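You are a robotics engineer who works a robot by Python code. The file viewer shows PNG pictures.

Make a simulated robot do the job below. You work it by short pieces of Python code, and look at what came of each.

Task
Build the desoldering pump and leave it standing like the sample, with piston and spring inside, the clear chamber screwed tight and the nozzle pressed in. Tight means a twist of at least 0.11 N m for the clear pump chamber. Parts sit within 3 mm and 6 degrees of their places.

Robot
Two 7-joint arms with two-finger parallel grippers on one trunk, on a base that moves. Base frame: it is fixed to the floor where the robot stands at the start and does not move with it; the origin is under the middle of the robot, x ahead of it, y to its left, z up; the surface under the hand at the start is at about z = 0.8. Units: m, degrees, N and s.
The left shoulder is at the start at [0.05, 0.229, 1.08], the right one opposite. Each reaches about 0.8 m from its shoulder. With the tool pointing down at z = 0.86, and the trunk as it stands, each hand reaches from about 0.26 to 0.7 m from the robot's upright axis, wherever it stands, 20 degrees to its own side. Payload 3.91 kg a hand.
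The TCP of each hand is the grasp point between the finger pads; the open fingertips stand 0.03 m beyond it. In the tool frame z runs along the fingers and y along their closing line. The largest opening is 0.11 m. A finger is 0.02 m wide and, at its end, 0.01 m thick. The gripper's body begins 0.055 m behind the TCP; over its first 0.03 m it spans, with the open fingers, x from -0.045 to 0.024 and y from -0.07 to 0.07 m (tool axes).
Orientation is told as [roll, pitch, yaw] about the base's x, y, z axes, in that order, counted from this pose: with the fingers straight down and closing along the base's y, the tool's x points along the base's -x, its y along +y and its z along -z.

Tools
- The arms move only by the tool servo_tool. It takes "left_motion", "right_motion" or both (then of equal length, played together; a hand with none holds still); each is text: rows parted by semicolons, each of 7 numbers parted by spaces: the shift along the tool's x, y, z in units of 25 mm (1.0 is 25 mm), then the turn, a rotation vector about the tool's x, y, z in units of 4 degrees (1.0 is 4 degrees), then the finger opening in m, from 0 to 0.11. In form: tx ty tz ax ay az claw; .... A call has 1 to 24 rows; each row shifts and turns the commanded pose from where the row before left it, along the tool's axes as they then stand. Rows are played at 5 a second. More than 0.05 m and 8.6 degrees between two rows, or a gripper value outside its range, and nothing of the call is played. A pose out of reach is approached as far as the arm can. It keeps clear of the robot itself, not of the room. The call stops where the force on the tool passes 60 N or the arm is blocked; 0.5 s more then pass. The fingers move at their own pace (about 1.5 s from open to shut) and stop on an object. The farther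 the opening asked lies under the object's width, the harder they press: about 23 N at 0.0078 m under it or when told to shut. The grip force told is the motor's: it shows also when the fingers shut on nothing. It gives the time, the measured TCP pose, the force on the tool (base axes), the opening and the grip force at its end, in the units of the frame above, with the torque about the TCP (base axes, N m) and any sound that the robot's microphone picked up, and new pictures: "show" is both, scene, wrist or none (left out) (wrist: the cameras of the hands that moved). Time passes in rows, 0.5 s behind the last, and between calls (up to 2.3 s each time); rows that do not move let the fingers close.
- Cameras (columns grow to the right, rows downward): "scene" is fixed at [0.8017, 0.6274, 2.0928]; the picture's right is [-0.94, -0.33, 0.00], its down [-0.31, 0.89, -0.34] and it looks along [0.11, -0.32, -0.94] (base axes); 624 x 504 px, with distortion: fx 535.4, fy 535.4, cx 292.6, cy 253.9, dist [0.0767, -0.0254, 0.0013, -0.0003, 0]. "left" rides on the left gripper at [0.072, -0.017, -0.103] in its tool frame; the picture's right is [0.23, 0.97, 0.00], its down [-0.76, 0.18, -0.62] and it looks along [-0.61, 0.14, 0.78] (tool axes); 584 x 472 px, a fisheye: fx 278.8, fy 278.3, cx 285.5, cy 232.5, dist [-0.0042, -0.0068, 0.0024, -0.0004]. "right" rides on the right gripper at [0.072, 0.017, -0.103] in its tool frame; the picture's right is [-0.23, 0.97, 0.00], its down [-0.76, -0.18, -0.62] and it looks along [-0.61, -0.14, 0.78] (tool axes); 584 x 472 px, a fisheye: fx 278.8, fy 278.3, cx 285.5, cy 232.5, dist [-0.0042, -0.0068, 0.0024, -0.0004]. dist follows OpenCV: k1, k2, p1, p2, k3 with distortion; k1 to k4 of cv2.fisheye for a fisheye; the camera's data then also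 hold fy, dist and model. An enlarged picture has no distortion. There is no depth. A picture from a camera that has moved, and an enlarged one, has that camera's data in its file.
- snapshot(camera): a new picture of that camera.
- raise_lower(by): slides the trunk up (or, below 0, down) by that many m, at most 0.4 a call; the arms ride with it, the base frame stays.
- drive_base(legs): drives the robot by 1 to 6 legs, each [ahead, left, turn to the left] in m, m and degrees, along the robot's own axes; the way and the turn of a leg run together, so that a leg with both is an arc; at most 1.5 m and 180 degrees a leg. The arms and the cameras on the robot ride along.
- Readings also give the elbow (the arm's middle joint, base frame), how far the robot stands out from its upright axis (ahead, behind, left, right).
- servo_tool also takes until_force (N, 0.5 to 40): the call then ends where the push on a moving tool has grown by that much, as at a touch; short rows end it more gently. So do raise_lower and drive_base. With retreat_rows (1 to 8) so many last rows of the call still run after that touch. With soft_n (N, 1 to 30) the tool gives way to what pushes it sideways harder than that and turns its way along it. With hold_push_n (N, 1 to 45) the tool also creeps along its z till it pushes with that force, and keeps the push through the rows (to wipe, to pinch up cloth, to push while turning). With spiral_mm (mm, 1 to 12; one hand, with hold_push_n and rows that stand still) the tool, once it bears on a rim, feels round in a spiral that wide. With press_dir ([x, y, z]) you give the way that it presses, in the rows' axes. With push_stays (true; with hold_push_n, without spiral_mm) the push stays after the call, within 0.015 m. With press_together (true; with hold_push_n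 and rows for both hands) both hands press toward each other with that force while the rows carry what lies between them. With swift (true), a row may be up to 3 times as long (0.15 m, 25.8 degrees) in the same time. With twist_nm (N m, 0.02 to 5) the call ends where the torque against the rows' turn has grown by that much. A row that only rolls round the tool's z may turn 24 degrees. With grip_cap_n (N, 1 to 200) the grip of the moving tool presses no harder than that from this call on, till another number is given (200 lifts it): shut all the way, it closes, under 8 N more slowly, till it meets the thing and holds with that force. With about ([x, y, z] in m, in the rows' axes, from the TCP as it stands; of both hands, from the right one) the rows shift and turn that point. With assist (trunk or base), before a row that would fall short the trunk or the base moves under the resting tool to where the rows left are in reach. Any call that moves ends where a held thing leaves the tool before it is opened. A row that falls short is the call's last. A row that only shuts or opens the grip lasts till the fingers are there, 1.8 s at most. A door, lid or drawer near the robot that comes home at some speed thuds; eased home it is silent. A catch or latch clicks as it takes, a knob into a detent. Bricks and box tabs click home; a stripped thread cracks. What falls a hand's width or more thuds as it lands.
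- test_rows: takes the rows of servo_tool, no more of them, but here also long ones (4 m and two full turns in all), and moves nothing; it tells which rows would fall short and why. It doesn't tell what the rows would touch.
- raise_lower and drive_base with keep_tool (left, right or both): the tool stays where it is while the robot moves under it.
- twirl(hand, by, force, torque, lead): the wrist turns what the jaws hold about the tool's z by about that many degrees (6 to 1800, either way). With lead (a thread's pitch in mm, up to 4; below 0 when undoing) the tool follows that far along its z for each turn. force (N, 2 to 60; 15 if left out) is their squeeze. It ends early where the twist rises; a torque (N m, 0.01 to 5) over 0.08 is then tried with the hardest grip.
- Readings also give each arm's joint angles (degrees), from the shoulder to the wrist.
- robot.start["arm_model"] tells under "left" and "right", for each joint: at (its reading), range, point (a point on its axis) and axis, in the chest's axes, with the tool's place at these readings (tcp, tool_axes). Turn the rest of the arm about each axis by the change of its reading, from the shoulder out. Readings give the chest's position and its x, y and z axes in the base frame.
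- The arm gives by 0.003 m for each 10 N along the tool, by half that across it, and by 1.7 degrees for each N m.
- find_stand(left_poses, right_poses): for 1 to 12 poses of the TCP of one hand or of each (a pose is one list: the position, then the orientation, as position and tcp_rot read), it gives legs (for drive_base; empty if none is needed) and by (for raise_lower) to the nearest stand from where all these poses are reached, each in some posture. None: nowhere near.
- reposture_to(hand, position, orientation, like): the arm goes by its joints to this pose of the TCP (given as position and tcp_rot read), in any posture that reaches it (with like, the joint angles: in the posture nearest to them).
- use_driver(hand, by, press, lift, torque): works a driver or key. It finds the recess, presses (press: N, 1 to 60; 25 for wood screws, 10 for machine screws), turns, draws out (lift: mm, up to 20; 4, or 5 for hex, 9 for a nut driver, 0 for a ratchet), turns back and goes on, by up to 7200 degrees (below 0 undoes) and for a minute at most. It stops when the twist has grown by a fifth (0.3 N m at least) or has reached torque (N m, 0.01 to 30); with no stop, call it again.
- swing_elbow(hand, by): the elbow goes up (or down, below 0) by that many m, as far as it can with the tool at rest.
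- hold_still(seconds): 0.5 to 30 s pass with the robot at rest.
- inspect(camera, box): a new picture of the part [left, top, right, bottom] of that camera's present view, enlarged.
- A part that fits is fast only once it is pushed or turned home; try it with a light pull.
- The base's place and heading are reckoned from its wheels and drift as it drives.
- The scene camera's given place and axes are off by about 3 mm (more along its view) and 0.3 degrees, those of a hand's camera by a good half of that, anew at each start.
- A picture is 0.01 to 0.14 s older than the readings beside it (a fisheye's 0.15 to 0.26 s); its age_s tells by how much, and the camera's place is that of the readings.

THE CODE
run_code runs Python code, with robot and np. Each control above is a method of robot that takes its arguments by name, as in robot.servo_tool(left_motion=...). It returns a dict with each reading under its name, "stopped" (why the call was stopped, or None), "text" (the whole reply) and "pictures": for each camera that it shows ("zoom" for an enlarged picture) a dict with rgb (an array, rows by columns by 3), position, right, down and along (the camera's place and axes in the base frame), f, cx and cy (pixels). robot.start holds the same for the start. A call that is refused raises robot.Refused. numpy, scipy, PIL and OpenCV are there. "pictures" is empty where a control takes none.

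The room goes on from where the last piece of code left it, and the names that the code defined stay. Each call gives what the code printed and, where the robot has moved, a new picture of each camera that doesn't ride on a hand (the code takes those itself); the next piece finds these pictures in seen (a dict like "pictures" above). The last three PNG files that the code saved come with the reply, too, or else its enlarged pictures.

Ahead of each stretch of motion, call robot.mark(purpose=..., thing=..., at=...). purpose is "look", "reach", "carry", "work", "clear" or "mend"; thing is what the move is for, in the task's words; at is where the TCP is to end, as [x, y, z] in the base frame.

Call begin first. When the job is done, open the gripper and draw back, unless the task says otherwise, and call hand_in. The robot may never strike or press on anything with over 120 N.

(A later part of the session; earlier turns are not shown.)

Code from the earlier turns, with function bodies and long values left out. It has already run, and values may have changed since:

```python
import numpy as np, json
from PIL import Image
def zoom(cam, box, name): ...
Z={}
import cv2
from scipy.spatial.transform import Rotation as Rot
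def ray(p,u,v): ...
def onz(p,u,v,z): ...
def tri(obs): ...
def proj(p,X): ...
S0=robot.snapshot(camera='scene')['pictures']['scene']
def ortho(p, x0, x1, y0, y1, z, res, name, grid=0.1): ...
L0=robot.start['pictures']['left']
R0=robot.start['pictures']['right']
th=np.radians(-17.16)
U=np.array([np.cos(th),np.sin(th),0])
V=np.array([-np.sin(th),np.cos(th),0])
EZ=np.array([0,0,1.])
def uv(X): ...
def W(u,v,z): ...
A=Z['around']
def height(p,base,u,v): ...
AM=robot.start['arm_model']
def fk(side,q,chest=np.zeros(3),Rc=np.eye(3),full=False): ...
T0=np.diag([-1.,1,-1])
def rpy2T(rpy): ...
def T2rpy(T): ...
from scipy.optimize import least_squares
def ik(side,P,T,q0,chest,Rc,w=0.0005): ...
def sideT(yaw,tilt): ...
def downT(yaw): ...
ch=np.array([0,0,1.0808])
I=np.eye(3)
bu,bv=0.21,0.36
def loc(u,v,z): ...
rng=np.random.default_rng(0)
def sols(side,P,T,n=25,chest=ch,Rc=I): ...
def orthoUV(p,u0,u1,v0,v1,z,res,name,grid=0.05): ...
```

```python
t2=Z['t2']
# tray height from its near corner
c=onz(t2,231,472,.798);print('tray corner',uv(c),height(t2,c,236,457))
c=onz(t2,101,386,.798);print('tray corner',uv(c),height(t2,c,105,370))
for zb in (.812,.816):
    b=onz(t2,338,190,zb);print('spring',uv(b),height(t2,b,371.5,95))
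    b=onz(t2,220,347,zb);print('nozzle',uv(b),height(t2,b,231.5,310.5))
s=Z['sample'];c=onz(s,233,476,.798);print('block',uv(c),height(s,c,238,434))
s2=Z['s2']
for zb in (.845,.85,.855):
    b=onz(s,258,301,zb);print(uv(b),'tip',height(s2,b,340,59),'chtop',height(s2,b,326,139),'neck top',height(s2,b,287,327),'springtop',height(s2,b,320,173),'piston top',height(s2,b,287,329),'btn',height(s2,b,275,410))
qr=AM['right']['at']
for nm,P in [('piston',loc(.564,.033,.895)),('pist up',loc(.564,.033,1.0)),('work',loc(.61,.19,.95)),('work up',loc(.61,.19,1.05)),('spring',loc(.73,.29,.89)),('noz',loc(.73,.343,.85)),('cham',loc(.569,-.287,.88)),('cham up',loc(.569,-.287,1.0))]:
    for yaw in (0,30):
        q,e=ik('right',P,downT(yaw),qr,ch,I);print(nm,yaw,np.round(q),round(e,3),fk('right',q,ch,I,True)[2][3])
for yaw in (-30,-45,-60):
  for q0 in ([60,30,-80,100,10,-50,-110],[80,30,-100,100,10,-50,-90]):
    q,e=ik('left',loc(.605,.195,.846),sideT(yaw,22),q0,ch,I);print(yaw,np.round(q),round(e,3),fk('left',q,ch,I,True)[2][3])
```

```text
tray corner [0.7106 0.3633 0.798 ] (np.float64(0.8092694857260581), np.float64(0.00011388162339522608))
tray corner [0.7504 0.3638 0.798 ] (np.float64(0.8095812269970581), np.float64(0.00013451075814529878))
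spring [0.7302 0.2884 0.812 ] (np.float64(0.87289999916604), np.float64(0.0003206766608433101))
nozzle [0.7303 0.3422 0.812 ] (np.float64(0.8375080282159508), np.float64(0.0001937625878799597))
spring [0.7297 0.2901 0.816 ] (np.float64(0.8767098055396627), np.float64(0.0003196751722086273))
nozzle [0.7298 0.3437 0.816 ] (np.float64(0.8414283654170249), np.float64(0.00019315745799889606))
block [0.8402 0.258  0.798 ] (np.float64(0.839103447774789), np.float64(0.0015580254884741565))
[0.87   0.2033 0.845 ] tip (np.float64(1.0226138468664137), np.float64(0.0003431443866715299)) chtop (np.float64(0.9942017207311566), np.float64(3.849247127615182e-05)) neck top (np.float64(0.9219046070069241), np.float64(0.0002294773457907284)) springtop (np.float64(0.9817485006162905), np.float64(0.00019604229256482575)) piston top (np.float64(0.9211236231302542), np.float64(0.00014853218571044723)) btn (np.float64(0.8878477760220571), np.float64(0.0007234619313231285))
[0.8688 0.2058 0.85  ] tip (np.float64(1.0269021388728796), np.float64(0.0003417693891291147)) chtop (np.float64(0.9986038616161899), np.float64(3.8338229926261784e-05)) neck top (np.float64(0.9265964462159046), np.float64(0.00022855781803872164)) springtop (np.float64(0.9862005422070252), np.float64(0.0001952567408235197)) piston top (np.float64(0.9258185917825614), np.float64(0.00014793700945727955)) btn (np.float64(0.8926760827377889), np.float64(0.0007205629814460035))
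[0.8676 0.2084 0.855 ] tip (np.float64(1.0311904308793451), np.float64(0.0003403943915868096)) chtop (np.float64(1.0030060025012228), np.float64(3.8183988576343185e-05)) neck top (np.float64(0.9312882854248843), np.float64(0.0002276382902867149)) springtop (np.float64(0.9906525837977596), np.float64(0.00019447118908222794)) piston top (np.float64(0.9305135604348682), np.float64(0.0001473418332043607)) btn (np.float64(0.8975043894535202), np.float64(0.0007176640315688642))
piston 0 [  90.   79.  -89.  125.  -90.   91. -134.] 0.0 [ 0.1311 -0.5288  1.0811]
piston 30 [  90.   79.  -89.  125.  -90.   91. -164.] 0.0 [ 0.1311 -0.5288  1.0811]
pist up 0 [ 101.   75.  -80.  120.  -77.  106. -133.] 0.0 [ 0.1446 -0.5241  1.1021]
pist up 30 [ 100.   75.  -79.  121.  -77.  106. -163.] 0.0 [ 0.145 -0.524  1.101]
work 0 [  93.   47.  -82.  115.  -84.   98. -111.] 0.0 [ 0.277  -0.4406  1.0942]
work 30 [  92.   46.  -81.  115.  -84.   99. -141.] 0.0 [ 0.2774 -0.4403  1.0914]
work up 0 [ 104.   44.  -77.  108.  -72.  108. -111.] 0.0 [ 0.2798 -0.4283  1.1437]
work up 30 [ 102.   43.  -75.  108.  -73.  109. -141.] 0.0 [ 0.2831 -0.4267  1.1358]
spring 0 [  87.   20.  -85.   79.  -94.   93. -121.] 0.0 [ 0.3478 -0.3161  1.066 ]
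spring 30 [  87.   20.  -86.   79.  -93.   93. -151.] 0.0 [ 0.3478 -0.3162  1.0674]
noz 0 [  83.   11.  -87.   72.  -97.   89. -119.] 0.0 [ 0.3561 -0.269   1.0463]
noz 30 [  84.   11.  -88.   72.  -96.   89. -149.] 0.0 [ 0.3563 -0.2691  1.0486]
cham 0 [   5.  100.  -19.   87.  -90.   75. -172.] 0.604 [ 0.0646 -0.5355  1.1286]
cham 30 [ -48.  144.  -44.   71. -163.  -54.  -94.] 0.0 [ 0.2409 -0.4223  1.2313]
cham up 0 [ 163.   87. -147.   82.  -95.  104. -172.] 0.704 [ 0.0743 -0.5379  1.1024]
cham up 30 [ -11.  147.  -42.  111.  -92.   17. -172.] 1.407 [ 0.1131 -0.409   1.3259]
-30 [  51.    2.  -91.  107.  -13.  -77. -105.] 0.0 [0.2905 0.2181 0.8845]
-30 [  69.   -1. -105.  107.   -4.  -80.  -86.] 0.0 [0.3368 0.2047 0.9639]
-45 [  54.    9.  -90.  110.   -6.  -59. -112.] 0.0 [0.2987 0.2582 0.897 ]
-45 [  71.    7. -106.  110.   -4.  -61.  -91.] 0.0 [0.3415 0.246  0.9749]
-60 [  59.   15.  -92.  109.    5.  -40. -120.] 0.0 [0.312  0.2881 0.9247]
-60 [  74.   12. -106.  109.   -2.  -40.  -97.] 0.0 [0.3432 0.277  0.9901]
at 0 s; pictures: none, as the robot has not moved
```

```python
bu,bv=0.21,0.34
ST=dict(robot.start)
def upd(r,show=True):
    global ST
    ST=r
    if show: print(r['text'], '| stopped:',r['stopped'])
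    return r
tgt=W(bu,bv,0)-np.array([0.0006,0.0016,0]);dth=np.radians(-17.16-0.2)
a=Rot.from_euler('z',-dth/2-np.radians(.2)).apply(tgt)/(np.sin(dth/2)/(dth/2))
print(a)
robot.mark(purpose='reach',thing='pump body',at=[float(x) for x in W(.93,.803,.846)])
r=upd(robot.drive_base(legs=[[float(a[0]),float(a[1]),float(np.degrees(dth))]]))
L1=robot.snapshot(camera='left')['pictures']['left'];R1=robot.snapshot(camera='right')['pictures']['right']
Image.fromarray(L1['rgb']).save('l.png');Image.fromarray(R1['rgb']).save('r.png')
```

```text
[0.2595 0.3039 0.    ]
t: 3.4
left_position: [0.7884, 0.2424, 1.077]
left_tcp_rot: [0.0, 0.1, -17.7]
left_wrist_force: [-0.4, -0.7, 0.0]
left_wrist_torque: [-0.02, 0.0, 0.03]
left_gripper_width: 0.1097
left_gripper_force: 0.1
left_joint angles: [100.1, 28.3, -69.6, 88.3, 99.0, -115.2, 63.7]
left_elbow: [0.7255, 0.5069, 1.1346]
right_position: [0.7203, -0.1391, 1.0964]
right_tcp_rot: [0.1, 0.0, -18.0]
right_wrist_force: [0.1, -0.2, 0.2]
right_wrist_torque: [0.03, 0.0, -0.01]
right_gripper_width: 0.11
right_gripper_force: 0.1
right_joint angles: [106.7, 39.3, -77.9, 74.4, -82.9, 115.2, -141.8]
right_elbow: [0.4598, -0.2161, 1.1541]
trunk travel left (down, up): [-0.3, 0.203]
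robot x, y, heading: [0.3066, 0.2666, -17.6]
stands out: [0.563, 0.295, 0.43, 0.478]
chest position: [0.306, 0.264, 1.0814]
chest axes: [[0.9521, -0.3057, 0.0], [0.3057, 0.9521, 0.0003], [-0.0001, -0.0003, 1.0]] | stopped: None
at 3 s; pictures: scene, l.png, r.png
```

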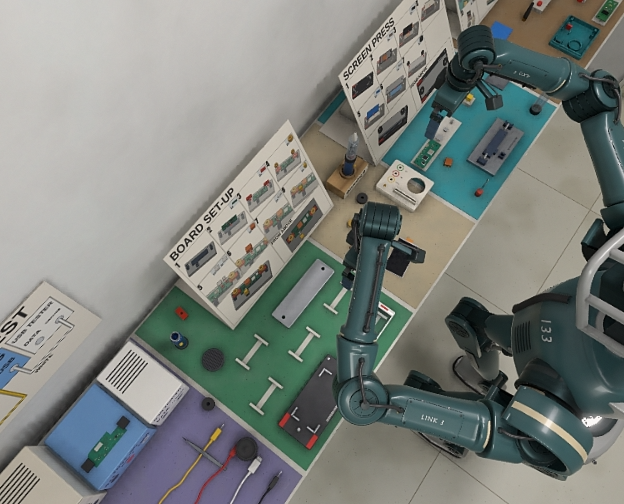

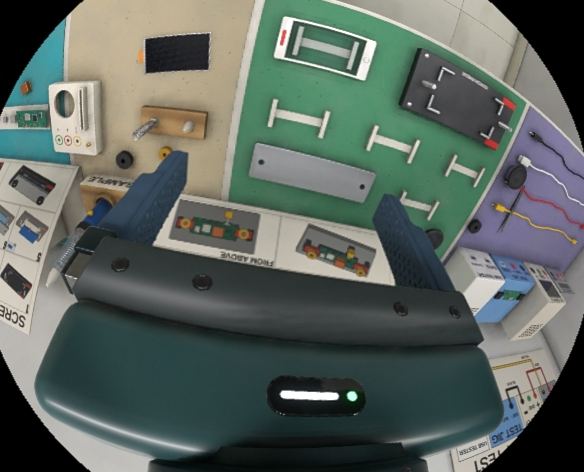

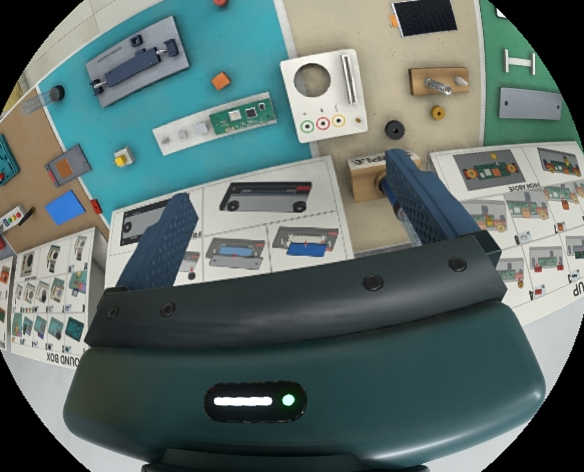

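```python
def zoomat(cam,P,half,name,base=None):
    p=robot.snapshot(camera=cam)['pictures'][cam] if base is None else base
    c=proj(p,P)[0];h,w=p['rgb'].shape[:2]
    c=np.clip(c,[half,half],[w-half,h-half])
    r=robot.inspect(camera=cam,box=[int(round(c[0]-half)),int(round(c[1]-half)),int(round(c[0]+half)),int(round(c[1]+half))])
    z=r['pictures']['zoom'];Image.fromarray(z['rgb']).save(name+'.png');print(name,r['text'][:11],z['rgb'].shape,'expected at',proj(z,P)[0])
    return z
Z['trayL']=zoomat('left',W(.73,.31,.83),48,'za',L1)
Z['trayR']=zoomat('right',W(.73,.31,.83),45,'zb',R1)
Z['tubeS']=zoomat('scene',W(.569,-.287,.84),25,'zc',S0)
```

```text
za 3.91 times; (584, 584, 3) expected at [344.0197 342.1451]
zb 2.82 times; (584, 584, 3) expected at [219.2177 361.4369]
zc 10.19 times (503, 624, 3) expected at [317.4677 250.3945]
at 3 s; pictures: za.png, zb.png, zc.png
```

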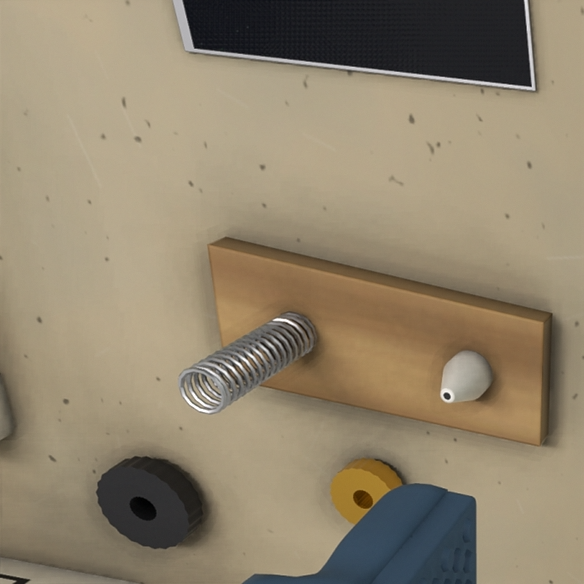

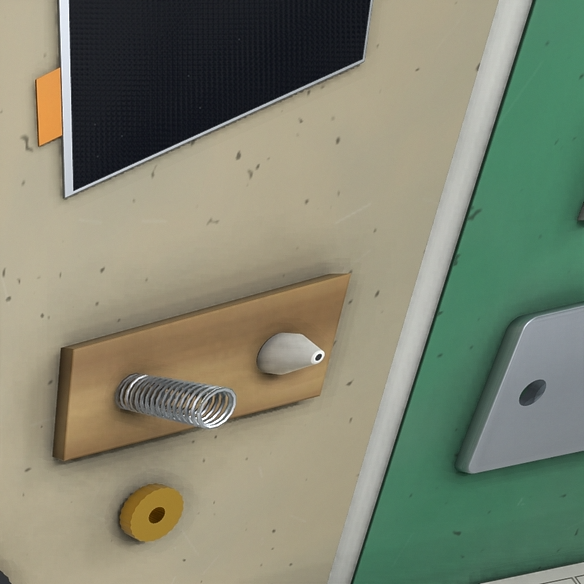

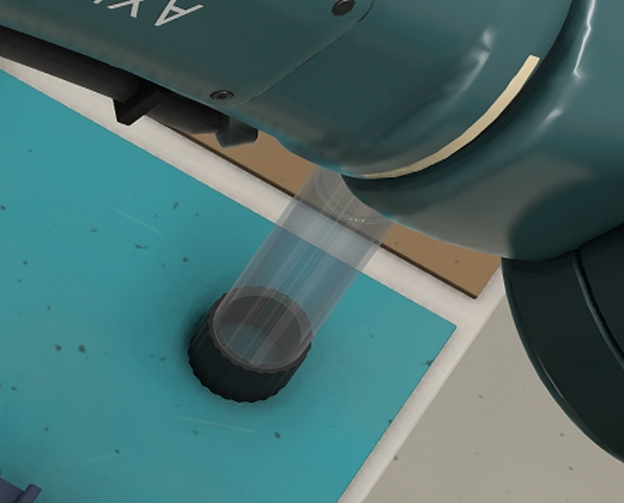

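```python
tl,tr=Z['trayL'],Z['trayR']
for nm,a,b,c in [('noz tip',(446.5,396),(318.5,356.5),(231.5,310.5)),('spring top',(201,391),(216,408),(371.5,95)),('yellow',(362.5,499),(157,515),(136,128))]:
    X,e=tri([(tl,*a),(tr,*b)]);print(nm,uv(X),e,'scene at that z',uv(onz(t2,*c,X[2])))
X,e=tri([(tl,412,119),(tr,238,156)]);print('speck',uv(X),e)
def chest(): return np.array(ST['chest position']),np.array(ST['chest axes']).T
def pose(h): return np.array(ST[h+'_position'],float),rpy2T(ST[h+'_tcp_rot'])
HD=-17.16
C,Rc=chest()
Ppre=W(.80,.782,.90);Tpre=sideT(HD+10,22)
q0=np.array(ST['left_joint angles'])
for g in ([60,60,-65,103,17,-41,-110],[80,70,-90,100,15,-40,-95]):
    q,e=ik('left',Ppre,Tpre,g,C,Rc);print(np.round(q),e,uv(fk('left',q,C,Rc,True)[2][3]))
    for s in np.linspace(0,1,7): 
        p,T=fk('left',q0+(q-q0)*s,C,Rc);print('   ',uv(p),uv(p+T@[.09,-.017,-.11]))
```

```text
noz tip [0.7364 0.342  0.837 ] [0.0005, 0.0005] scene at that z [0.7306 0.342  0.837 ]
spring top [0.7363 0.2876 0.8721] [0.0006, 0.0006] scene at that z [0.7306 0.2882 0.8721]
yellow [0.7877 0.305  0.8126] [0.0003, 0.0003] scene at that z [0.7815 0.3053 0.8126]
speck [0.6717 0.3221 0.7984] [0.0005, 0.0005]
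[  53.   75.  -66.  101.   12.  -37. -103.] 2.841707260310659e-06 [0.3537 0.8644 1.028 ]
    [0.6798 0.4636 1.0782] [0.5897 0.4474 1.1882]
    [0.7413 0.5039 1.0274] [0.6299 0.5219 1.1154]
    [0.7905 0.5621 0.9831] [0.6706 0.607  1.0471]
    [0.8208 0.6301 0.9487] [0.7071 0.6962 1.0051]
    [0.8306 0.6962 0.9256] [0.7322 0.7697 0.9991]
    [0.8224 0.7491 0.9115] [0.7411 0.8026 1.0164]
    [0.8   0.782 0.9  ] [0.7298 0.7869 1.0247]
[ 75.  76. -93. 101.   8. -36. -93.] 1.978175013062533e-06 [0.3617 0.8657 1.0562]
    [0.6798 0.4636 1.0782] [0.5897 0.4474 1.1882]
    [0.7446 0.5112 1.0335] [0.6301 0.5198 1.1191]
    [0.7958 0.5752 0.9971] [0.671  0.6072 1.0595]
    [0.8271 0.6441 0.9696] [0.7072 0.6976 1.0266]
    [0.8371 0.706  0.9482] [0.7325 0.7686 1.0233]
    [0.8275 0.7527 0.9272] [0.7421 0.7991 1.0323]
    [0.8   0.782 0.9  ] [0.7298 0.7869 1.0247]
at 3 s; pictures: none, as the robot has not moved
```

```python
Ppre=W(.81,.782,.895)
q,e=ik('left',Ppre,Tpre,[70,70,-88,100,10,-38,-95],C,Rc)
robot.mark(purpose='reach',thing='pump body',at=[float(x) for x in W(.935,.803,.846)])
r=upd(robot.reposture_to(hand='left',position=[float(x) for x in Ppre],orientation=[float(x) for x in T2rpy(Tpre)],like=[float(x) for x in q]))
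print(T2rpy(Tpre),Ppre)
L2=robot.snapshot(camera='left')['pictures']['left'];Image.fromarray(L2['rgb']).save('l.png')
Z['bodyL2']=zoomat('left',W(.943,.805,.84),62,'za',L2)
```

```text
t: 7.1
left_position: [1.0058, 0.5088, 0.894]
left_tcp_rot: [-0.5, 68.0, 172.3]
left_wrist_force: [0.1, -0.7, -0.5]
left_wrist_torque: [-0.04, 0.01, 0.01]
left_gripper_width: 0.1097
left_gripper_force: 0.1
left_joint angles: [70.2, 74.2, -86.8, 99.6, 9.3, -35.7, -95.6]
left_elbow: [0.607, 0.72, 1.046]
right_position: [0.7206, -0.1386, 1.0965]
right_tcp_rot: [0.1, 0.0, -18.0]
right_wrist_force: [0.6, 0.6, -0.4]
right_wrist_torque: [-0.02, 0.03, 0.03]
right_gripper_width: 0.11
right_gripper_force: 0.0
right_joint angles: [106.8, 39.2, -77.8, 74.3, -82.8, 115.3, -141.8]
right_elbow: [0.4598, -0.2161, 1.1541]
trunk travel left (down, up): [-0.3, 0.203]
robot x, y, heading: [0.3068, 0.2668, -17.6]
stands out: [0.632, 0.295, 0.581, 0.477]
chest position: [0.3094, 0.2668, 1.0788]
chest axes: [[0.9521, -0.3057, 0.0], [0.3057, 0.9521, 0.0], [0.0, 0.0, 1.0]] | stopped: None
[  0.    68.   172.84] [1.0047 0.5082 0.895 ]
za 3.86 times; (584, 584, 3) expected at [292.861  324.8783]
at 7 s; pictures: scene, l.png, za.png
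```

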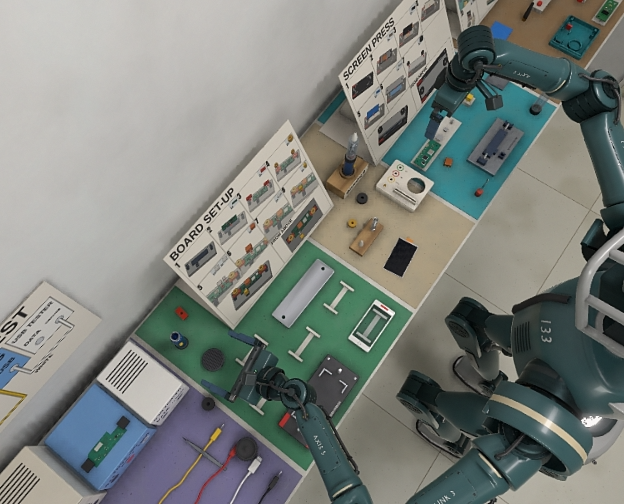

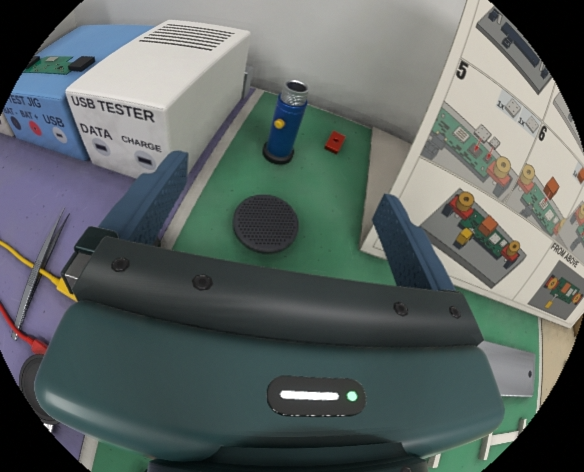

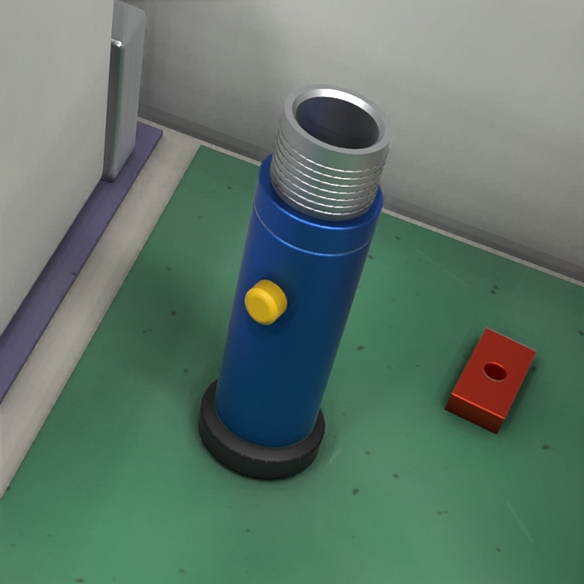

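```python
from scipy.ndimage import map_coordinates, gaussian_filter
def basis(n):
    n=np.array(n,float)/np.linalg.norm(n);a=np.cross(n,[0,1,0.]) if abs(n[1])<.9 else np.cross(n,[1.,0,0]);a/=np.linalg.norm(a);return a,np.cross(n,a),n
def circ(c,r,n=EZ,ang=None):
    a,b,_=basis(n);t=np.linspace(0,2*np.pi,90,endpoint=False) if ang is None else ang
    return np.array(c)+r*(np.cos(t)[:,None]*a+np.sin(t)[:,None]*b)
def overlay(p,curves,name,scale=2,crop=None):
    im=cv2.resize(p['rgb'],None,fx=scale,fy=scale,interpolation=cv2.INTER_CUBIC)
    cols=[(255,0,0),(0,255,0),(255,0,255),(255,255,0),(0,255,255),(255,128,0)]
    for i,c in enumerate(curves):
        q=(proj(p,c)+.5)*scale-.5
        for x,y in q:
            if 0<=x<im.shape[1] and 0<=y<im.shape[0]: cv2.circle(im,(int(round(x)),int(round(y))),1,cols[i%6],-1)
    if crop is not None: im=im[crop[1]*scale:crop[3]*scale,crop[0]*scale:crop[2]*scale]
    Image.fromarray(im).save(name+'.png')
def fitcirc(p,pts,z):
    X=np.array([onz(p,u,v,z) for u,v in pts])[:,:2]
    s=least_squares(lambda a:np.linalg.norm(X-a[:2],axis=1)-a[2],[*X.mean(0),.01])
    return np.array([s.x[0],s.x[1],z]),s.x[2],np.abs(s.fun).max()
b=Z['bodyL2']
foot=[(199,428),(206,449),(230,470),(265,479),(300,472),(319,452)]
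top=[(285,108),(300,89),(330,85),(365,97),(386,117),(389,135),(375,149),(345,152),(312,141),(292,124)]
for z in (.798,.8,.802): c,r_,e=fitcirc(b,foot,z);print(uv(c),r_,e)
for z in (.878,.88,.882,.884): c,r_,e=fitcirc(b,top,z);print(uv(c),r_,e)
c,_,_=fitcirc(b,top,.881)
cz=lambda c,z:np.array([c[0],c[1],z])
overlay(b,[circ(c,.0108),circ(cz(c,.867),.013),circ(cz(c,.8),.0163),circ(cz(c,.806),.0163),circ(cz(c,.806),.013),circ(c,.0085)],'o',2,(150,50,450,500))
print('btn',height(b,c+W(-.0173,.005,0),263,304))
Z['discL']=zoom('left',[215,175,315,270],'zb')
```

```text
[0.9512 0.807  0.798 ] 0.016261726985368433 0.00024745711485267205
[0.9491 0.8068 0.8   ] 0.01610307599013104 0.0002450428989369015
[0.9471 0.8067 0.802 ] 0.015944424995026987 0.00024262868309323643
[0.9596 0.8081 0.878 ] 0.01097706682919373 0.0002820086750891168
[0.9561 0.8078 0.88  ] 0.010801433759941026 0.00027749653632259605
[0.9526 0.8075 0.882 ] 0.010625800690688185 0.0002729843975597078
[0.9491 0.8072 0.884 ] 0.010450167621435533 0.00026847225879393644
btn (np.float64(0.8471832908986495), np.float64(0.0007908704448029055))
5.66 times; it has an f, cx and cy of its own {'position': array([0.9399, 0.5339, 1.003 ]), 'right': array([-0.0368, -0.9774,  0.2081]), 'down': array([-0.8791, -0.0673, -0.4719]), 'along': array([ 0.4753, -0.2004, -0.8567]), 'f': 1577.9, 'cx': 413.9, 'cy': 351.6, 'age_s': 0.198}
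at 7 s; pictures: o.png, zb.png
```

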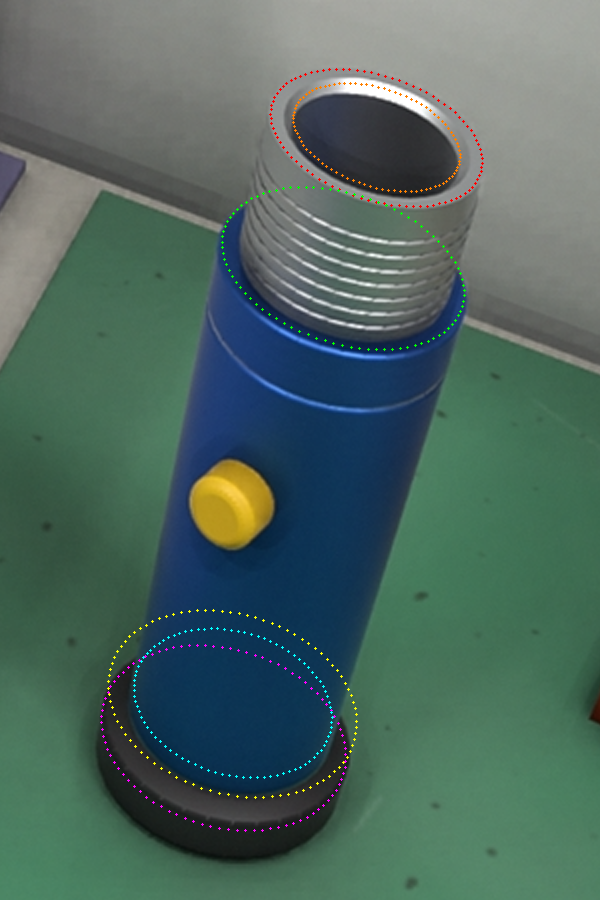

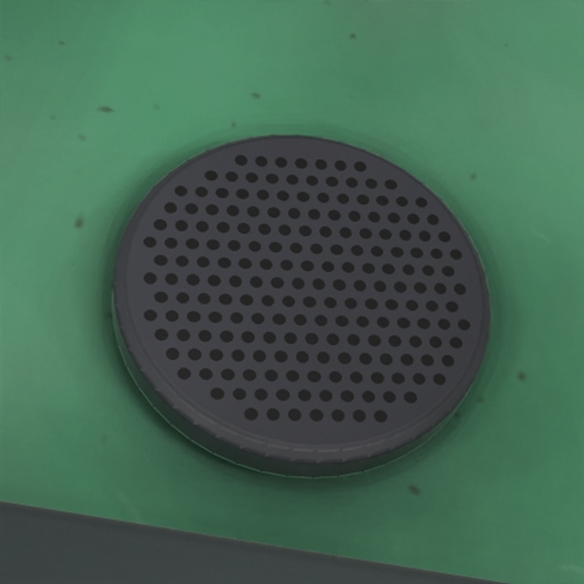

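```python
from scipy.interpolate import PchipInterpolator, CubicSpline
from scipy.spatial.transform import Slerp
def plan(h,wps,n,grip,hold=0,start=None,ease=True):
    """wps: list of (P,T). smooth path through them in n rows. grip: number or function of s."""
    P0,Ts=pose(h) if start is None else start
    Ps=np.array([P0]+[w[0] for w in wps]);Rs=Rot.from_matrix([Ts]+[w[1] for w in wps])
    d=np.linalg.norm(np.diff(Ps,axis=0),axis=1)+0.12*np.array([(Rs[i+1]*Rs[i].inv()).magnitude() for i in range(len(Ps)-1)])+1e-6
    k=np.r_[0,np.cumsum(d)]/d.sum();f=PchipInterpolator(k,Ps,axis=0);sl=Slerp(k,Rs)
    t=np.arange(1,n+1)/n; s=np.clip(0.45*t+0.55*(3*t*t-2*t**3),0,1) if ease else t
    s=np.clip(s,0,k[-1])
    out=[(f(x),sl(x).as_matrix(),grip(x) if callable(grip) else grip) for x in s]
    out+= [out[-1]]*hold
    return (P0,Ts),out
def rows(pl):
    (P,T),out=pl;R=[]
    for p,t,g in out:
        d=T.T@(p-P)/.025;a=np.degrees(Rot.from_matrix(T.T@t).as_rotvec())/4
        R.append(' '.join('%.4f'%x for x in [*d,*a,g]));P,T=p,t
    return ';'.join(R)
def stats(pl):
    a=np.array([[float(x) for x in r.split()] for r in rows(pl).split(';')])
    return 'max step %.3f m %.1f deg'%(np.linalg.norm(a[:,:3],axis=1).max()*.025,np.linalg.norm(a[:,3:6],axis=1).max()*4)
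def brief(r,hs=('left','right')):
    global ST
    ST=r
    print('t',r['t'],'stopped',r['stopped'])
    for h in hs: print(h,'uvz',uv(np.array(r[h+'_position'])),'rot',r[h+'_tcp_rot'],'F',r[h+'_wrist_force'],'M',r[h+'_wrist_torque'],'w',r[h+'_gripper_width'],r[h+'_gripper_force'],'q',r[h+'_joint angles'],'elb',uv(np.array(r[h+'_elbow'])))
    known=('t:','left_','right_','trunk travel','robot x','stands out','chest')
    ex=[l for l in r['text'].split('\n') if not l.startswith(known) or 'mean' in l]
    if ex: print('\n'.join(ex))
    return r
def go(h,wps,n,grip,hold=0,ease=True,**kw):
    pl=plan(h,wps,n,grip,hold,ease=ease);print(stats(pl))
    return brief(robot.servo_tool(**{h+'_motion':rows(pl)},**kw),(h,))
def mark(p,t,P): robot.mark(purpose=p,thing=t,at=[round(float(x),4) for x in P])
Tg=sideT(HD+6,22);Pg=W(.947,.8068,.841)-0.006*Tg[:,2]
mark('reach','pump body',Pg)
r=go('left',[(Pg-0.06*Tg[:,2],Tg),(Pg,Tg)],11,0.06,until_force=12)
L3=robot.snapshot(camera='left')['pictures']['left'];Image.fromarray(L3['rgb']).save('l.png')
Z['bodyL3']=zoomat('left',W(.947,.807,.85),110,'za',L3)
```

```text
max step 0.016 m 0.8 deg
t 13.2 stopped None
left uvz [0.9405 0.8045 0.8453] rot [0.8, 68.2, 169.8] F [0.2, -0.7, 0.0] M [0.0, -0.03, -0.02] w 0.0606 0.0 q [72.8, 48.8, -92.5, 52.8, 16.7, -10.6, -102.3] elb [0.4806 0.7927 1.0119]
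left joints allow a turn about the tool's z of: [160.0, -360.0]
za 2.26 times; (584, 584, 3) expected at [287.4336 312.3242]
at 13 s; pictures: scene, l.png, za.png
```

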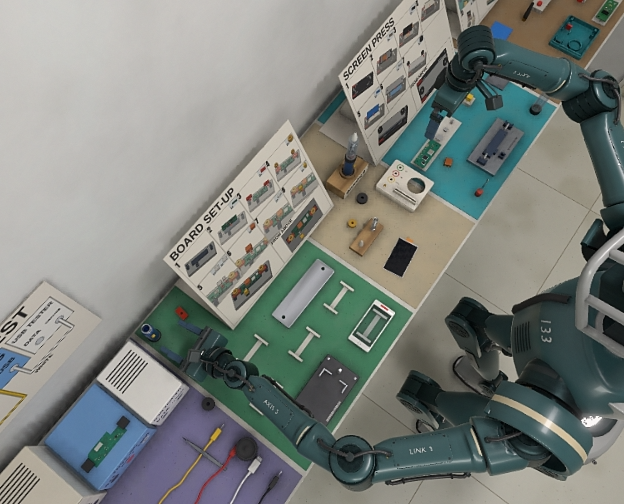

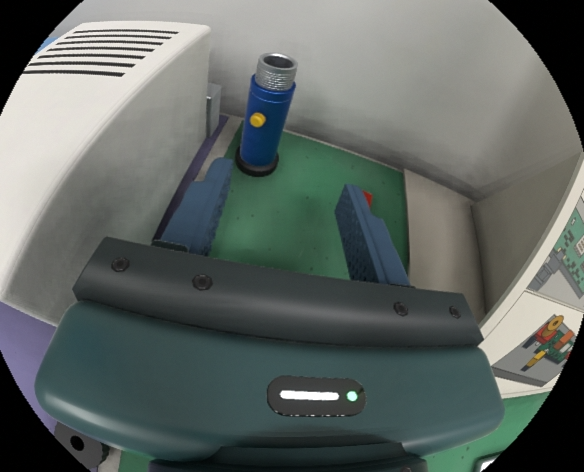

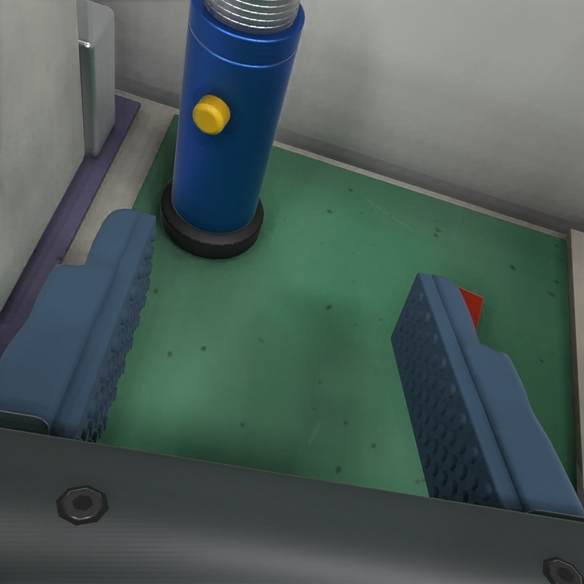

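```python
Z['bodyL3']=zoom('left',[195,40,335,180],'za')
Z['b3']=zoom('scene',[115,290,219,374],'zb')
S1=seen['scene']
d=np.abs(S1['rgb'].astype(int)-S0['rgb'].astype(int)).max(2)
Image.fromarray(np.clip(d*3,0,255).astype(np.uint8)).save('zc.png')
```

```text
3.07 times; it has an f, cx and cy of its own {'position': array([1.0705, 0.5235, 0.9514]), 'right': array([-0.1001, -0.9715,  0.2152]), 'down': array([-0.8793, -0.0149, -0.4761]), 'along': array([ 0.4656, -0.2369, -0.8527]), 'f': 856.4, 'cx': 374.4, 'cy': 747.8, 'age_s': 0.208}
6.02 times; it has an f, cx and cy of its own {'position': array([0.8017, 0.6274, 2.0928]), 'right': array([-0.9432, -0.3323,  0.    ]), 'down': array([-0.3128,  0.8877, -0.338 ]), 'along': array([ 0.1123, -0.3188, -0.9411]), 'f': 3221.5, 'cx': 1061.7, 'cy': -215.2, 'age_s': 0.104}
at 13 s; pictures: za.png, zb.png, zc.png
```

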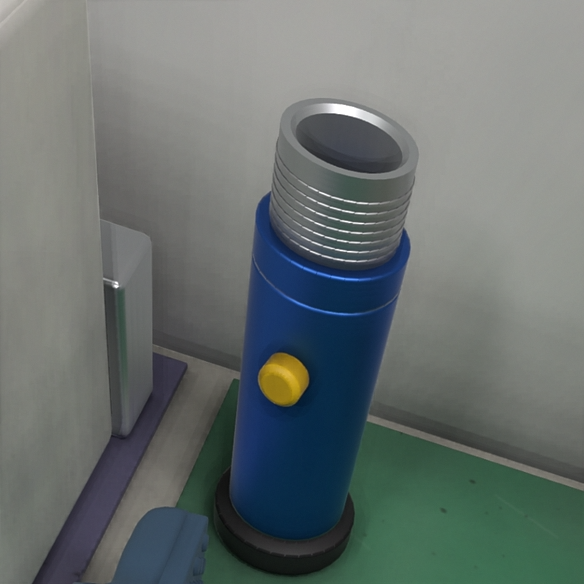

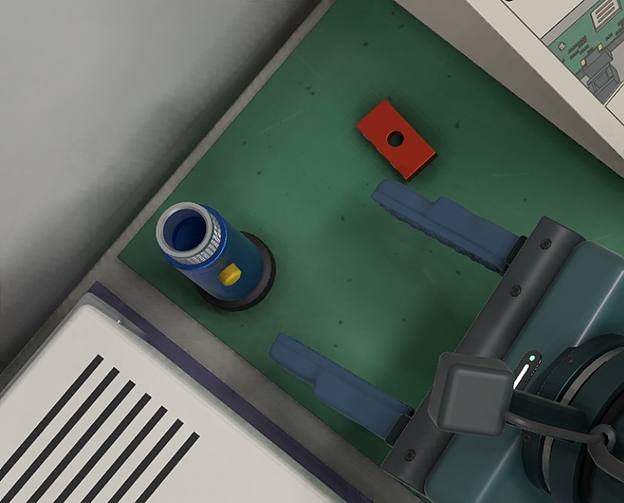

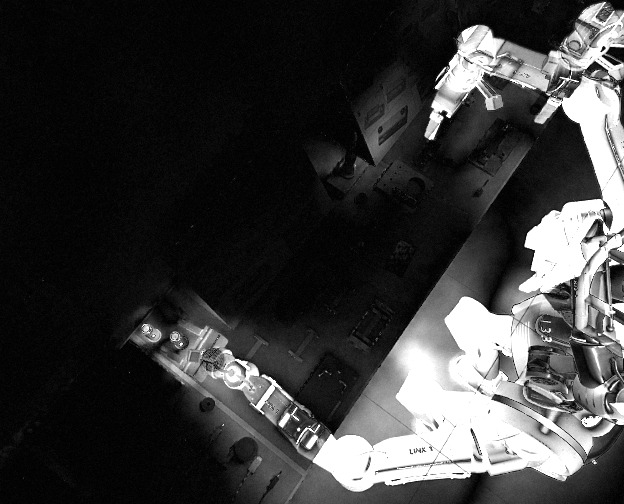

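```python
b=Z['bodyL3'];b3=Z['b3']
foot=[(215,520),(224,546),(250,567),(287,575),(325,567),(347,545),(354,517)]
top=[(280,127),(290,105),(318,98),(360,105),(398,127),(417,154),(408,174),(375,179),(330,170),(295,150)]
for z in (.798,.8,.802,.804): c,r_,e=fitcirc(b,foot,z);print(uv(c),r_,e)
for z in (.882,.884,.886,.888): c,r_,e=fitcirc(b,top,z);print(uv(c),r_,e)
print('scene top',uv(onz(b3,184,230,.882)),'foot',uv(onz(b3,237,270,.801)),'old',uv(onz(Z['b2'],235,210,.882)))
print('btn',uv(onz(b3,232,277,.85)))
for z in (.88,.885,): print('box top edge',uv(onz(b3,100,312,z)),uv(onz(b3,340,490,z)))
print('box foot edge',uv(onz(b3,150,343,.8)),uv(onz(b3,352,500,.8)))
print('box foot edge L',uv(onz(b,108,440,.8)),uv(onz(b,35,582,.8)),uv(onz(L3,150,243,.8)),uv(onz(L3,205,142,.8)))
print('table back',uv(onz(b3,118,258,.8)),uv(onz(b3,335,2,.8)),uv(onz(b,235,380,.8)))
P,T=pose('left')
print('palm corners (scene)',uv(onz(b3,543,216,.888)),uv(onz(b3,383,466,.888)))
print('finger tips (scene)',uv(onz(b3,372,195,.843)),uv(onz(b3,280,335,.843)),'expected',uv(P+T@[.01,.0303,.03]),uv(P+T@[.01,-.0303,.03]))
print('red',uv(onz(b3,395,139,.808)))
C,Rc=chest();print(C,uv(C))
```

```text
[1.0155 0.8336 0.798 ] 0.016950456079024276 0.0006891085774151443
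[1.0136 0.8333 0.8   ] 0.016729459260121964 0.0006801241096482356
[1.0116 0.8331 0.802 ] 0.016508462441382928 0.0006711396417023903
[1.0097 0.8329 0.804 ] 0.016287465622530844 0.000662155173937088
[1.0158 0.8339 0.882 ] 0.010909651612783799 0.0004067089003521908
[1.0116 0.8334 0.884 ] 0.01059525243086403 0.0003949881828401048
[1.0073 0.8329 0.886 ] 0.010280853248944294 0.0003832674653426859
[1.0031 0.8324 0.888 ] 0.009966454067024316 0.00037154674783794646
scene top [1.0009 0.8303 0.882 ] foot [1.0009 0.8294 0.801 ] old [0.9363 0.8046 0.882 ]
btn [0.9847 0.8328 0.85  ]
box top edge [1.0061 0.8726 0.88  ] [0.8898 0.8688 0.88  ]
box top edge [1.0044 0.8725 0.885 ] [0.8885 0.8687 0.885 ]
box foot edge [1.0096 0.8724 0.8   ] [0.9038 0.8711 0.8   ]
box foot edge L [1.0213 0.8782 0.8   ] [0.9759 0.8775 0.8   ] [0.9266 0.8785 0.8   ] [1.0184 0.8767 0.8   ]
table back [1.0432 0.8544 0.8   ] [1.0433 0.7205 0.8   ] [1.0551 0.8569 0.8   ]
palm corners (scene) [0.8931 0.7452 0.888 ] [0.8807 0.8525 0.888 ]
finger tips (scene) [0.9643 0.7755 0.843 ] [0.9569 0.8387 0.843 ] expected [0.9752 0.7778 0.8436] [0.9686 0.838  0.8433]
red [0.9827 0.7506 0.808 ]
[0.3095 0.2668 1.0788] [0.217  0.3462 1.0788]
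at 13 s; pictures: none, as the robot has not moved
```

```python
print('knee',[uv(onz(S1,398,392,z)) for z in (.4,.5,.6)],'belly',[uv(onz(S1,506,345,z)) for z in (.8,.9,1.0)])
Tg=sideT(HD+18,22);Pg=W(1.0115,.8333,.835)-0.012*Tg[:,2]
q,e=ik('left',Pg,Tg,ST['left_joint angles'],C+0.06*U,Rc);print(np.round(q),e)
mark('mend','pump body',Pg)
r=brief(robot.drive_base(legs=[[0.06,0,0]],keep_tool='left'));print(r['robot x, y, heading'])
Z['bodyL4']=zoom('left',[195,45,335,185],'za')
```

```text
knee [array([0.418 , 0.5155, 0.4   ]), array([0.4276, 0.5344, 0.5   ]), array([0.4372, 0.5534, 0.6   ])] belly [array([0.3106, 0.3448, 0.8   ]), array([0.3315, 0.3828, 0.9   ]), array([0.3524, 0.4208, 1.    ])]
[ 71.  46. -89.  51.  12. -22. -96.] 3.3552480660317643e-06
t 15.1 stopped None
left uvz [0.9403 0.8054 0.845 ] rot [0.9, 68.2, 169.9] F [-0.1, -0.7, -0.3] M [0.01, -0.03, -0.02] w 0.0606 0.1 q [65.1, 61.3, -83.7, 73.6, 7.0, -18.7, -97.0] elb [0.4853 0.8319 1.0094]
right uvz [0.789  0.0793 1.0965] rot [0.1, 0.0, -18.0] F [0.1, -0.2, 0.3] M [0.01, 0.0, 0.04] w 0.11 0.1 q [106.8, 39.2, -77.8, 74.3, -82.8, 115.3, -141.8] elb [ 0.5618 -0.0674  1.1554]
[0.3655, 0.2462, -17.7]
3.13 times; it has an f, cx and cy of its own {'position': array([1.0709, 0.5212, 0.9509]), 'right': array([-0.1001, -0.971 ,  0.2174]), 'down': array([-0.8794, -0.0158, -0.4759]), 'along': array([ 0.4654, -0.2388, -0.8522]), 'f': 873.9, 'cx': 375.1, 'cy': 734.6, 'age_s': 0.218}
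at 15 s; pictures: scene, za.png
```

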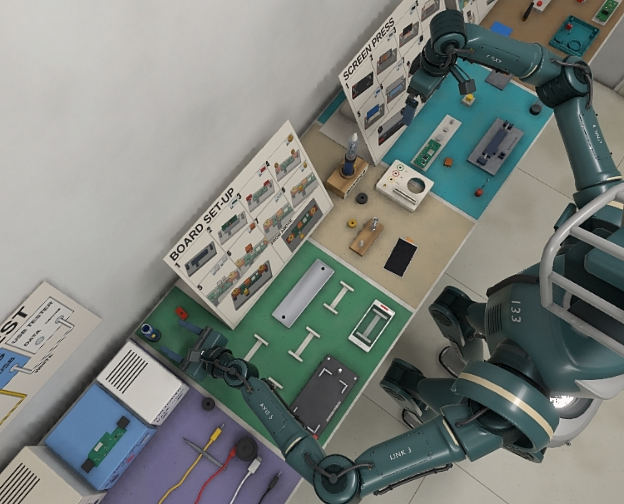

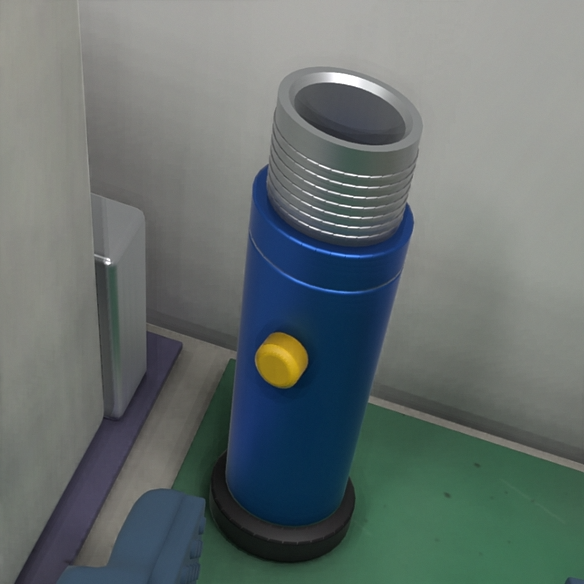

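```python
b=Z['bodyL4']
foot=[(211,503),(220,530),(247,552),(285,561),(325,552),(348,530),(355,500)]
top=[(277,97),(288,74),(317,67),(360,74),(400,97),(421,125),(412,145),(378,151),(330,141),(293,121)]
for z in (.8,.802): c,r_,e=fitcirc(b,foot,z);print(uv(c),r_,e)
for z in (.882,.884,.886): c,r_,e=fitcirc(b,top,z);print(uv(c),r_,e)
P,T=pose('left');print('cam from reading',P+T@[.072,-.017,-.103],b['position'])
r=robot.snapshot(camera='left');print({k:v for k,v in r.items() if k!='pictures'});print(r['pictures']['left']['position'])
r=robot.snapshot(camera='left');print(r['pictures']['left']['position'])
for nm,p in [('L0',L0),('L1',L1),('L2',L2),('L3',L3)]: print(nm,p['position'],p['along'])
print(ST['text'])
```

```text
[1.0138 0.8308 0.8   ] 0.016935046033968008 0.000678064305595031
[1.0119 0.8306 0.802 ] 0.01671059214462204 0.0006690773682267101
[1.0171 0.8318 0.882 ] 0.01110764443791134 0.00043074089129702467
[1.0128 0.8313 0.884 ] 0.010785216442581295 0.0004182375260404804
[1.0085 0.8308 0.886 ] 0.01046278844725129 0.0004057341607829213
cam from reading [1.0718 0.5225 0.95  ] [1.0709 0.5212 0.9509]
{'stopped': None, 'text': 'taken', 'taken': ''}
[1.0709 0.5212 0.9509]
[1.0709 0.5212 0.9509]
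L0 [0.3909 0.1106 1.1813] [ 0.6068  0.1405 -0.7823]
L1 [0.7136 0.2505 1.1808] [ 0.6202 -0.0503 -0.7829]
L2 [0.9399 0.5339 1.003 ] [ 0.4753 -0.2004 -0.8567]
L3 [1.0705 0.5235 0.9514] [ 0.4656 -0.2369 -0.8527]
t: 15.1
left_position: [1.1361, 0.4921, 0.845]
left_tcp_rot: [0.9, 68.2, 169.9]
left_wrist_force: [-0.1, -0.7, -0.3]
left_wrist_torque: [0.01, -0.03, -0.02]
left_gripper_width: 0.0606
left_gripper_force: 0.1
left_joint angles: [65.1, 61.3, -83.7, 73.6, 7.0, -18.7, -97.0]
left_elbow: [0.7091, 0.6517, 1.0094]
right_position: [0.7773, -0.157, 1.0965]
right_tcp_rot: [0.1, 0.0, -18.0]
right_wrist_force: [0.1, -0.2, 0.3]
right_wrist_torque: [0.01, 0.0, 0.04]
right_gripper_width: 0.11
right_gripper_force: 0.1
right_joint angles: [106.8, 39.2, -77.8, 74.3, -82.8, 115.3, -141.8]
right_elbow: [0.5169, -0.2302, 1.1554]
trunk travel left (down, up): [-0.299, 0.204]
robot x, y, heading: [0.3655, 0.2462, -17.7]
stands out: [0.694, 0.295, 0.551, 0.477]
chest position: [0.366, 0.2468, 1.0797]
chest axes: [[0.9522, -0.3055, 0.0003], [0.3055, 0.9522, 0.0], [-0.0003, 0.0001, 1.0]]
at 15 s; pictures: none, as the robot has not moved
```

```python
def camR(p): return np.stack([p['right'],p['down'],p['along']],1)
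MR={};MP={}
MR['left']=Rot.from_matrix([rpy2T(a).T@camR(p) for a,p in [([0,.1,0],L0),([0,.1,-17.7],L1),([-.5,68,172.3],L2),([.8,68.2,169.8],L3),([.9,68.2,169.9],Z['bodyL4'])]]).mean().as_matrix()
MR['right']=Rot.from_matrix([rpy2T(a).T@camR(p) for a,p in [([0,0,-.2],R0),([.1,0,-18.0],R1)]]).mean().as_matrix()
print(MR['left'].T,MR['right'].T)
MP['left']=np.array([.072,-.017,-.103]);MP['right']=np.array([.072,.017,-.103])
def tie(p,h,PT=None):
    P,T=pose(h) if PT is None else PT
    q=dict(p);R=T@MR[h];q.update(position=P+T@MP[h],right=R[:,0],down=R[:,1],along=R[:,2],PT=(P,T),hand=h);return q
def retie(p): return tie(p,p['hand'],p['PT'])
b=tie(Z['bodyL4'],'left')
c1,_,_=fitcirc(b,foot,.801);c2,r2,_=fitcirc(b,top,.8838);print(uv(c1),uv(c2),r2)
Bd=(c1+c2)/2
Tg=sideT(HD+18,22);Pg=cz(Bd,.835)-0.012*Tg[:,2];print(uv(Pg))
mark('reach','pump body',Pg)
hz=Tg[:,2].copy();hz[2]=0;hz/=np.linalg.norm(hz)
r=go('left',[(Pg-0.043*hz+0.003*EZ,Tg),(Pg,Tg)],9,0.042,until_force=8)
L5=tie(robot.snapshot(camera='left')['pictures']['left'],'left');Image.fromarray(L5['rgb']).save('l.png')
Z['bodyL5']=tie(zoom('left',[190,50,400,260],'za'),'left')
Z['b5']=zoom('scene',[115,290,219,374],'zb')
```

```text
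[[ 0.2273  0.9738  0.0011]
 [-0.7615  0.1784 -0.6231]
 [-0.607   0.1408  0.7821]] [[-0.2256  0.9742  0.0009]
 [-0.7619 -0.1758 -0.6234]
 [-0.6071 -0.1413  0.7819]]
[1.012 0.832 0.801] [1.0112 0.8324 0.8838] 0.010614950869505398
[1.001  0.8288 0.8395]
max step 0.011 m 3.1 deg
t 18.5 stopped None
left uvz [1.0024 0.8276 0.8379] rot [0.0, 68.0, -179.2] F [0.9, 0.5, -0.6] M [-0.03, -0.03, 0.0] w 0.0425 0.1 q [68.7, 45.8, -84.1, 49.9, 12.1, -22.1, -99.7] elb [0.548  0.7751 0.9987]
left joints allow a turn about the tool's z of: [130.0, -360.0]
2.21 times; it has an f, cx and cy of its own {'position': array([1.1331, 0.5128, 0.9456]), 'right': array([ 0.0994, -0.9726,  0.2104]), 'down': array([-0.8603, -0.1902, -0.4729]), 'along': array([ 0.5   , -0.134 , -0.8556]), 'f': 616.6, 'cx': 262.0, 'cy': 516.4, 'age_s': 0.21}
6.02 times; it has an f, cx and cy of its own {'position': array([0.8017, 0.6274, 2.0928]), 'right': array([-0.9432, -0.3323,  0.    ]), 'down': array([-0.3128,  0.8877, -0.338 ]), 'along': array([ 0.1123, -0.3188, -0.9411]), 'f': 3221.5, 'cx': 1061.7, 'cy': -215.2, 'age_s': 0.106}
at 18 s; pictures: scene, l.png, za.png, zb.png
```

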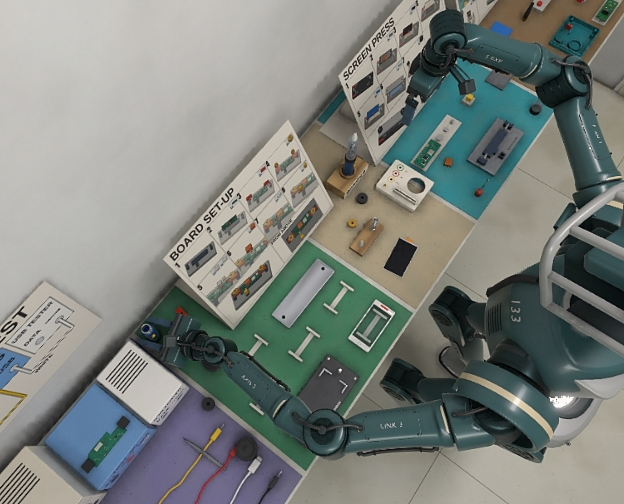

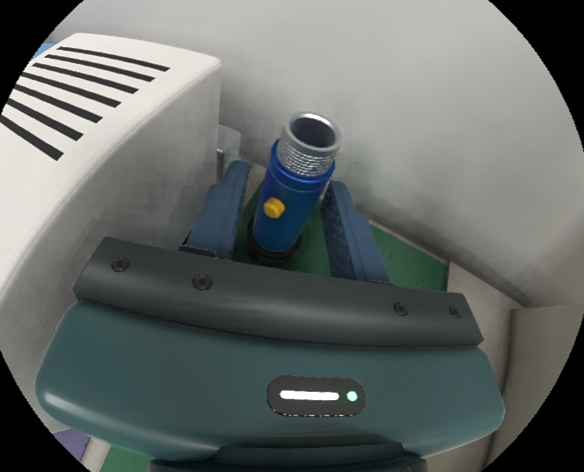

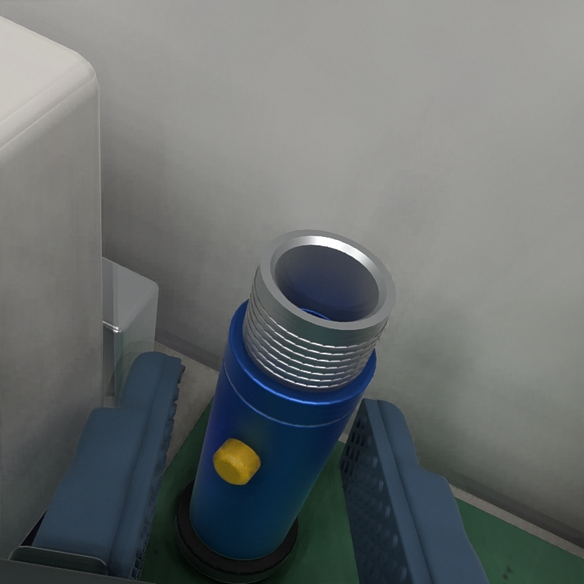

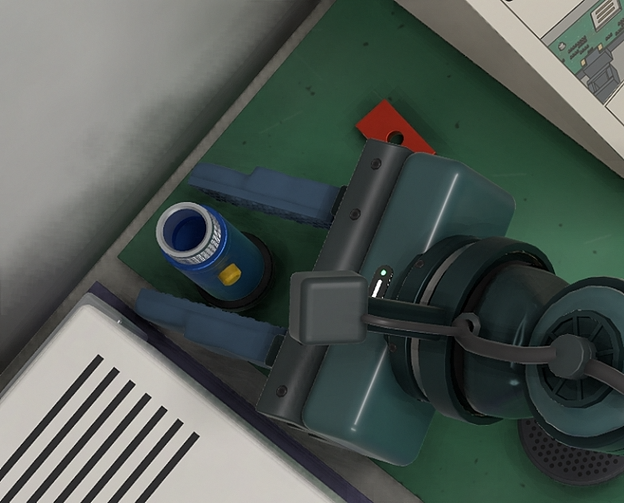

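```python
b=Z['bodyL5']
top5=[(260,267),(272,241),(305,230),(345,237),(380,260),(396,292),(387,318),(355,330),(315,324),(277,300)]
P,T=pose('left')
for z in (.882,.884,.886): c,r_,e=fitcirc(b,top5,z);print(uv(c),r_,e,'tool',T.T@(cz(c,.835)-P))
r=brief(robot.servo_tool(left_motion='0 0 0 0 0 0 0.015'),('left',))
Z['bodyL6']=tie(zoom('left',[190,50,400,260],'za'),'left')
```

```text
[1.0126 0.8311 0.882 ] 0.010810560730377965 8.387193047195048e-05 tool [ 0.0014 -0.0002  0.0111]
[1.0099 0.8308 0.884 ] 0.010457515083655371 8.113288438937015e-05 tool [ 0.0004 -0.0007  0.0087]
[1.0073 0.8305 0.886 ] 0.010104469436932786 7.83938383028069e-05 tool [-0.0006 -0.0013  0.0063]
t 19.2 stopped None
left uvz [1.0024 0.8276 0.838 ] rot [0.1, 68.0, -179.1] F [0.7, 0.4, 0.5] M [-0.03, 0.01, -0.01] w 0.0249 23.0 q [68.7, 45.8, -84.1, 49.9, 12.1, -22.1, -99.7] elb [0.548  0.7751 0.9987]
left_mean force: [-0.26, -0.07, -0.15]
right_mean force: [0.06, 0.23, -0.07]
left joints allow a turn about the tool's z of: [130.0, -360.0]
2.21 times; it has an f, cx and cy of its own {'position': array([1.1332, 0.5128, 0.9457]), 'right': array([ 0.0996, -0.9725,  0.2106]), 'down': array([-0.8602, -0.1905, -0.473 ]), 'along': array([ 0.5002, -0.1341, -0.8555]), 'f': 616.6, 'cx': 262.0, 'cy': 516.4, 'age_s': 0.194}
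at 19 s; pictures: scene, za.png
```

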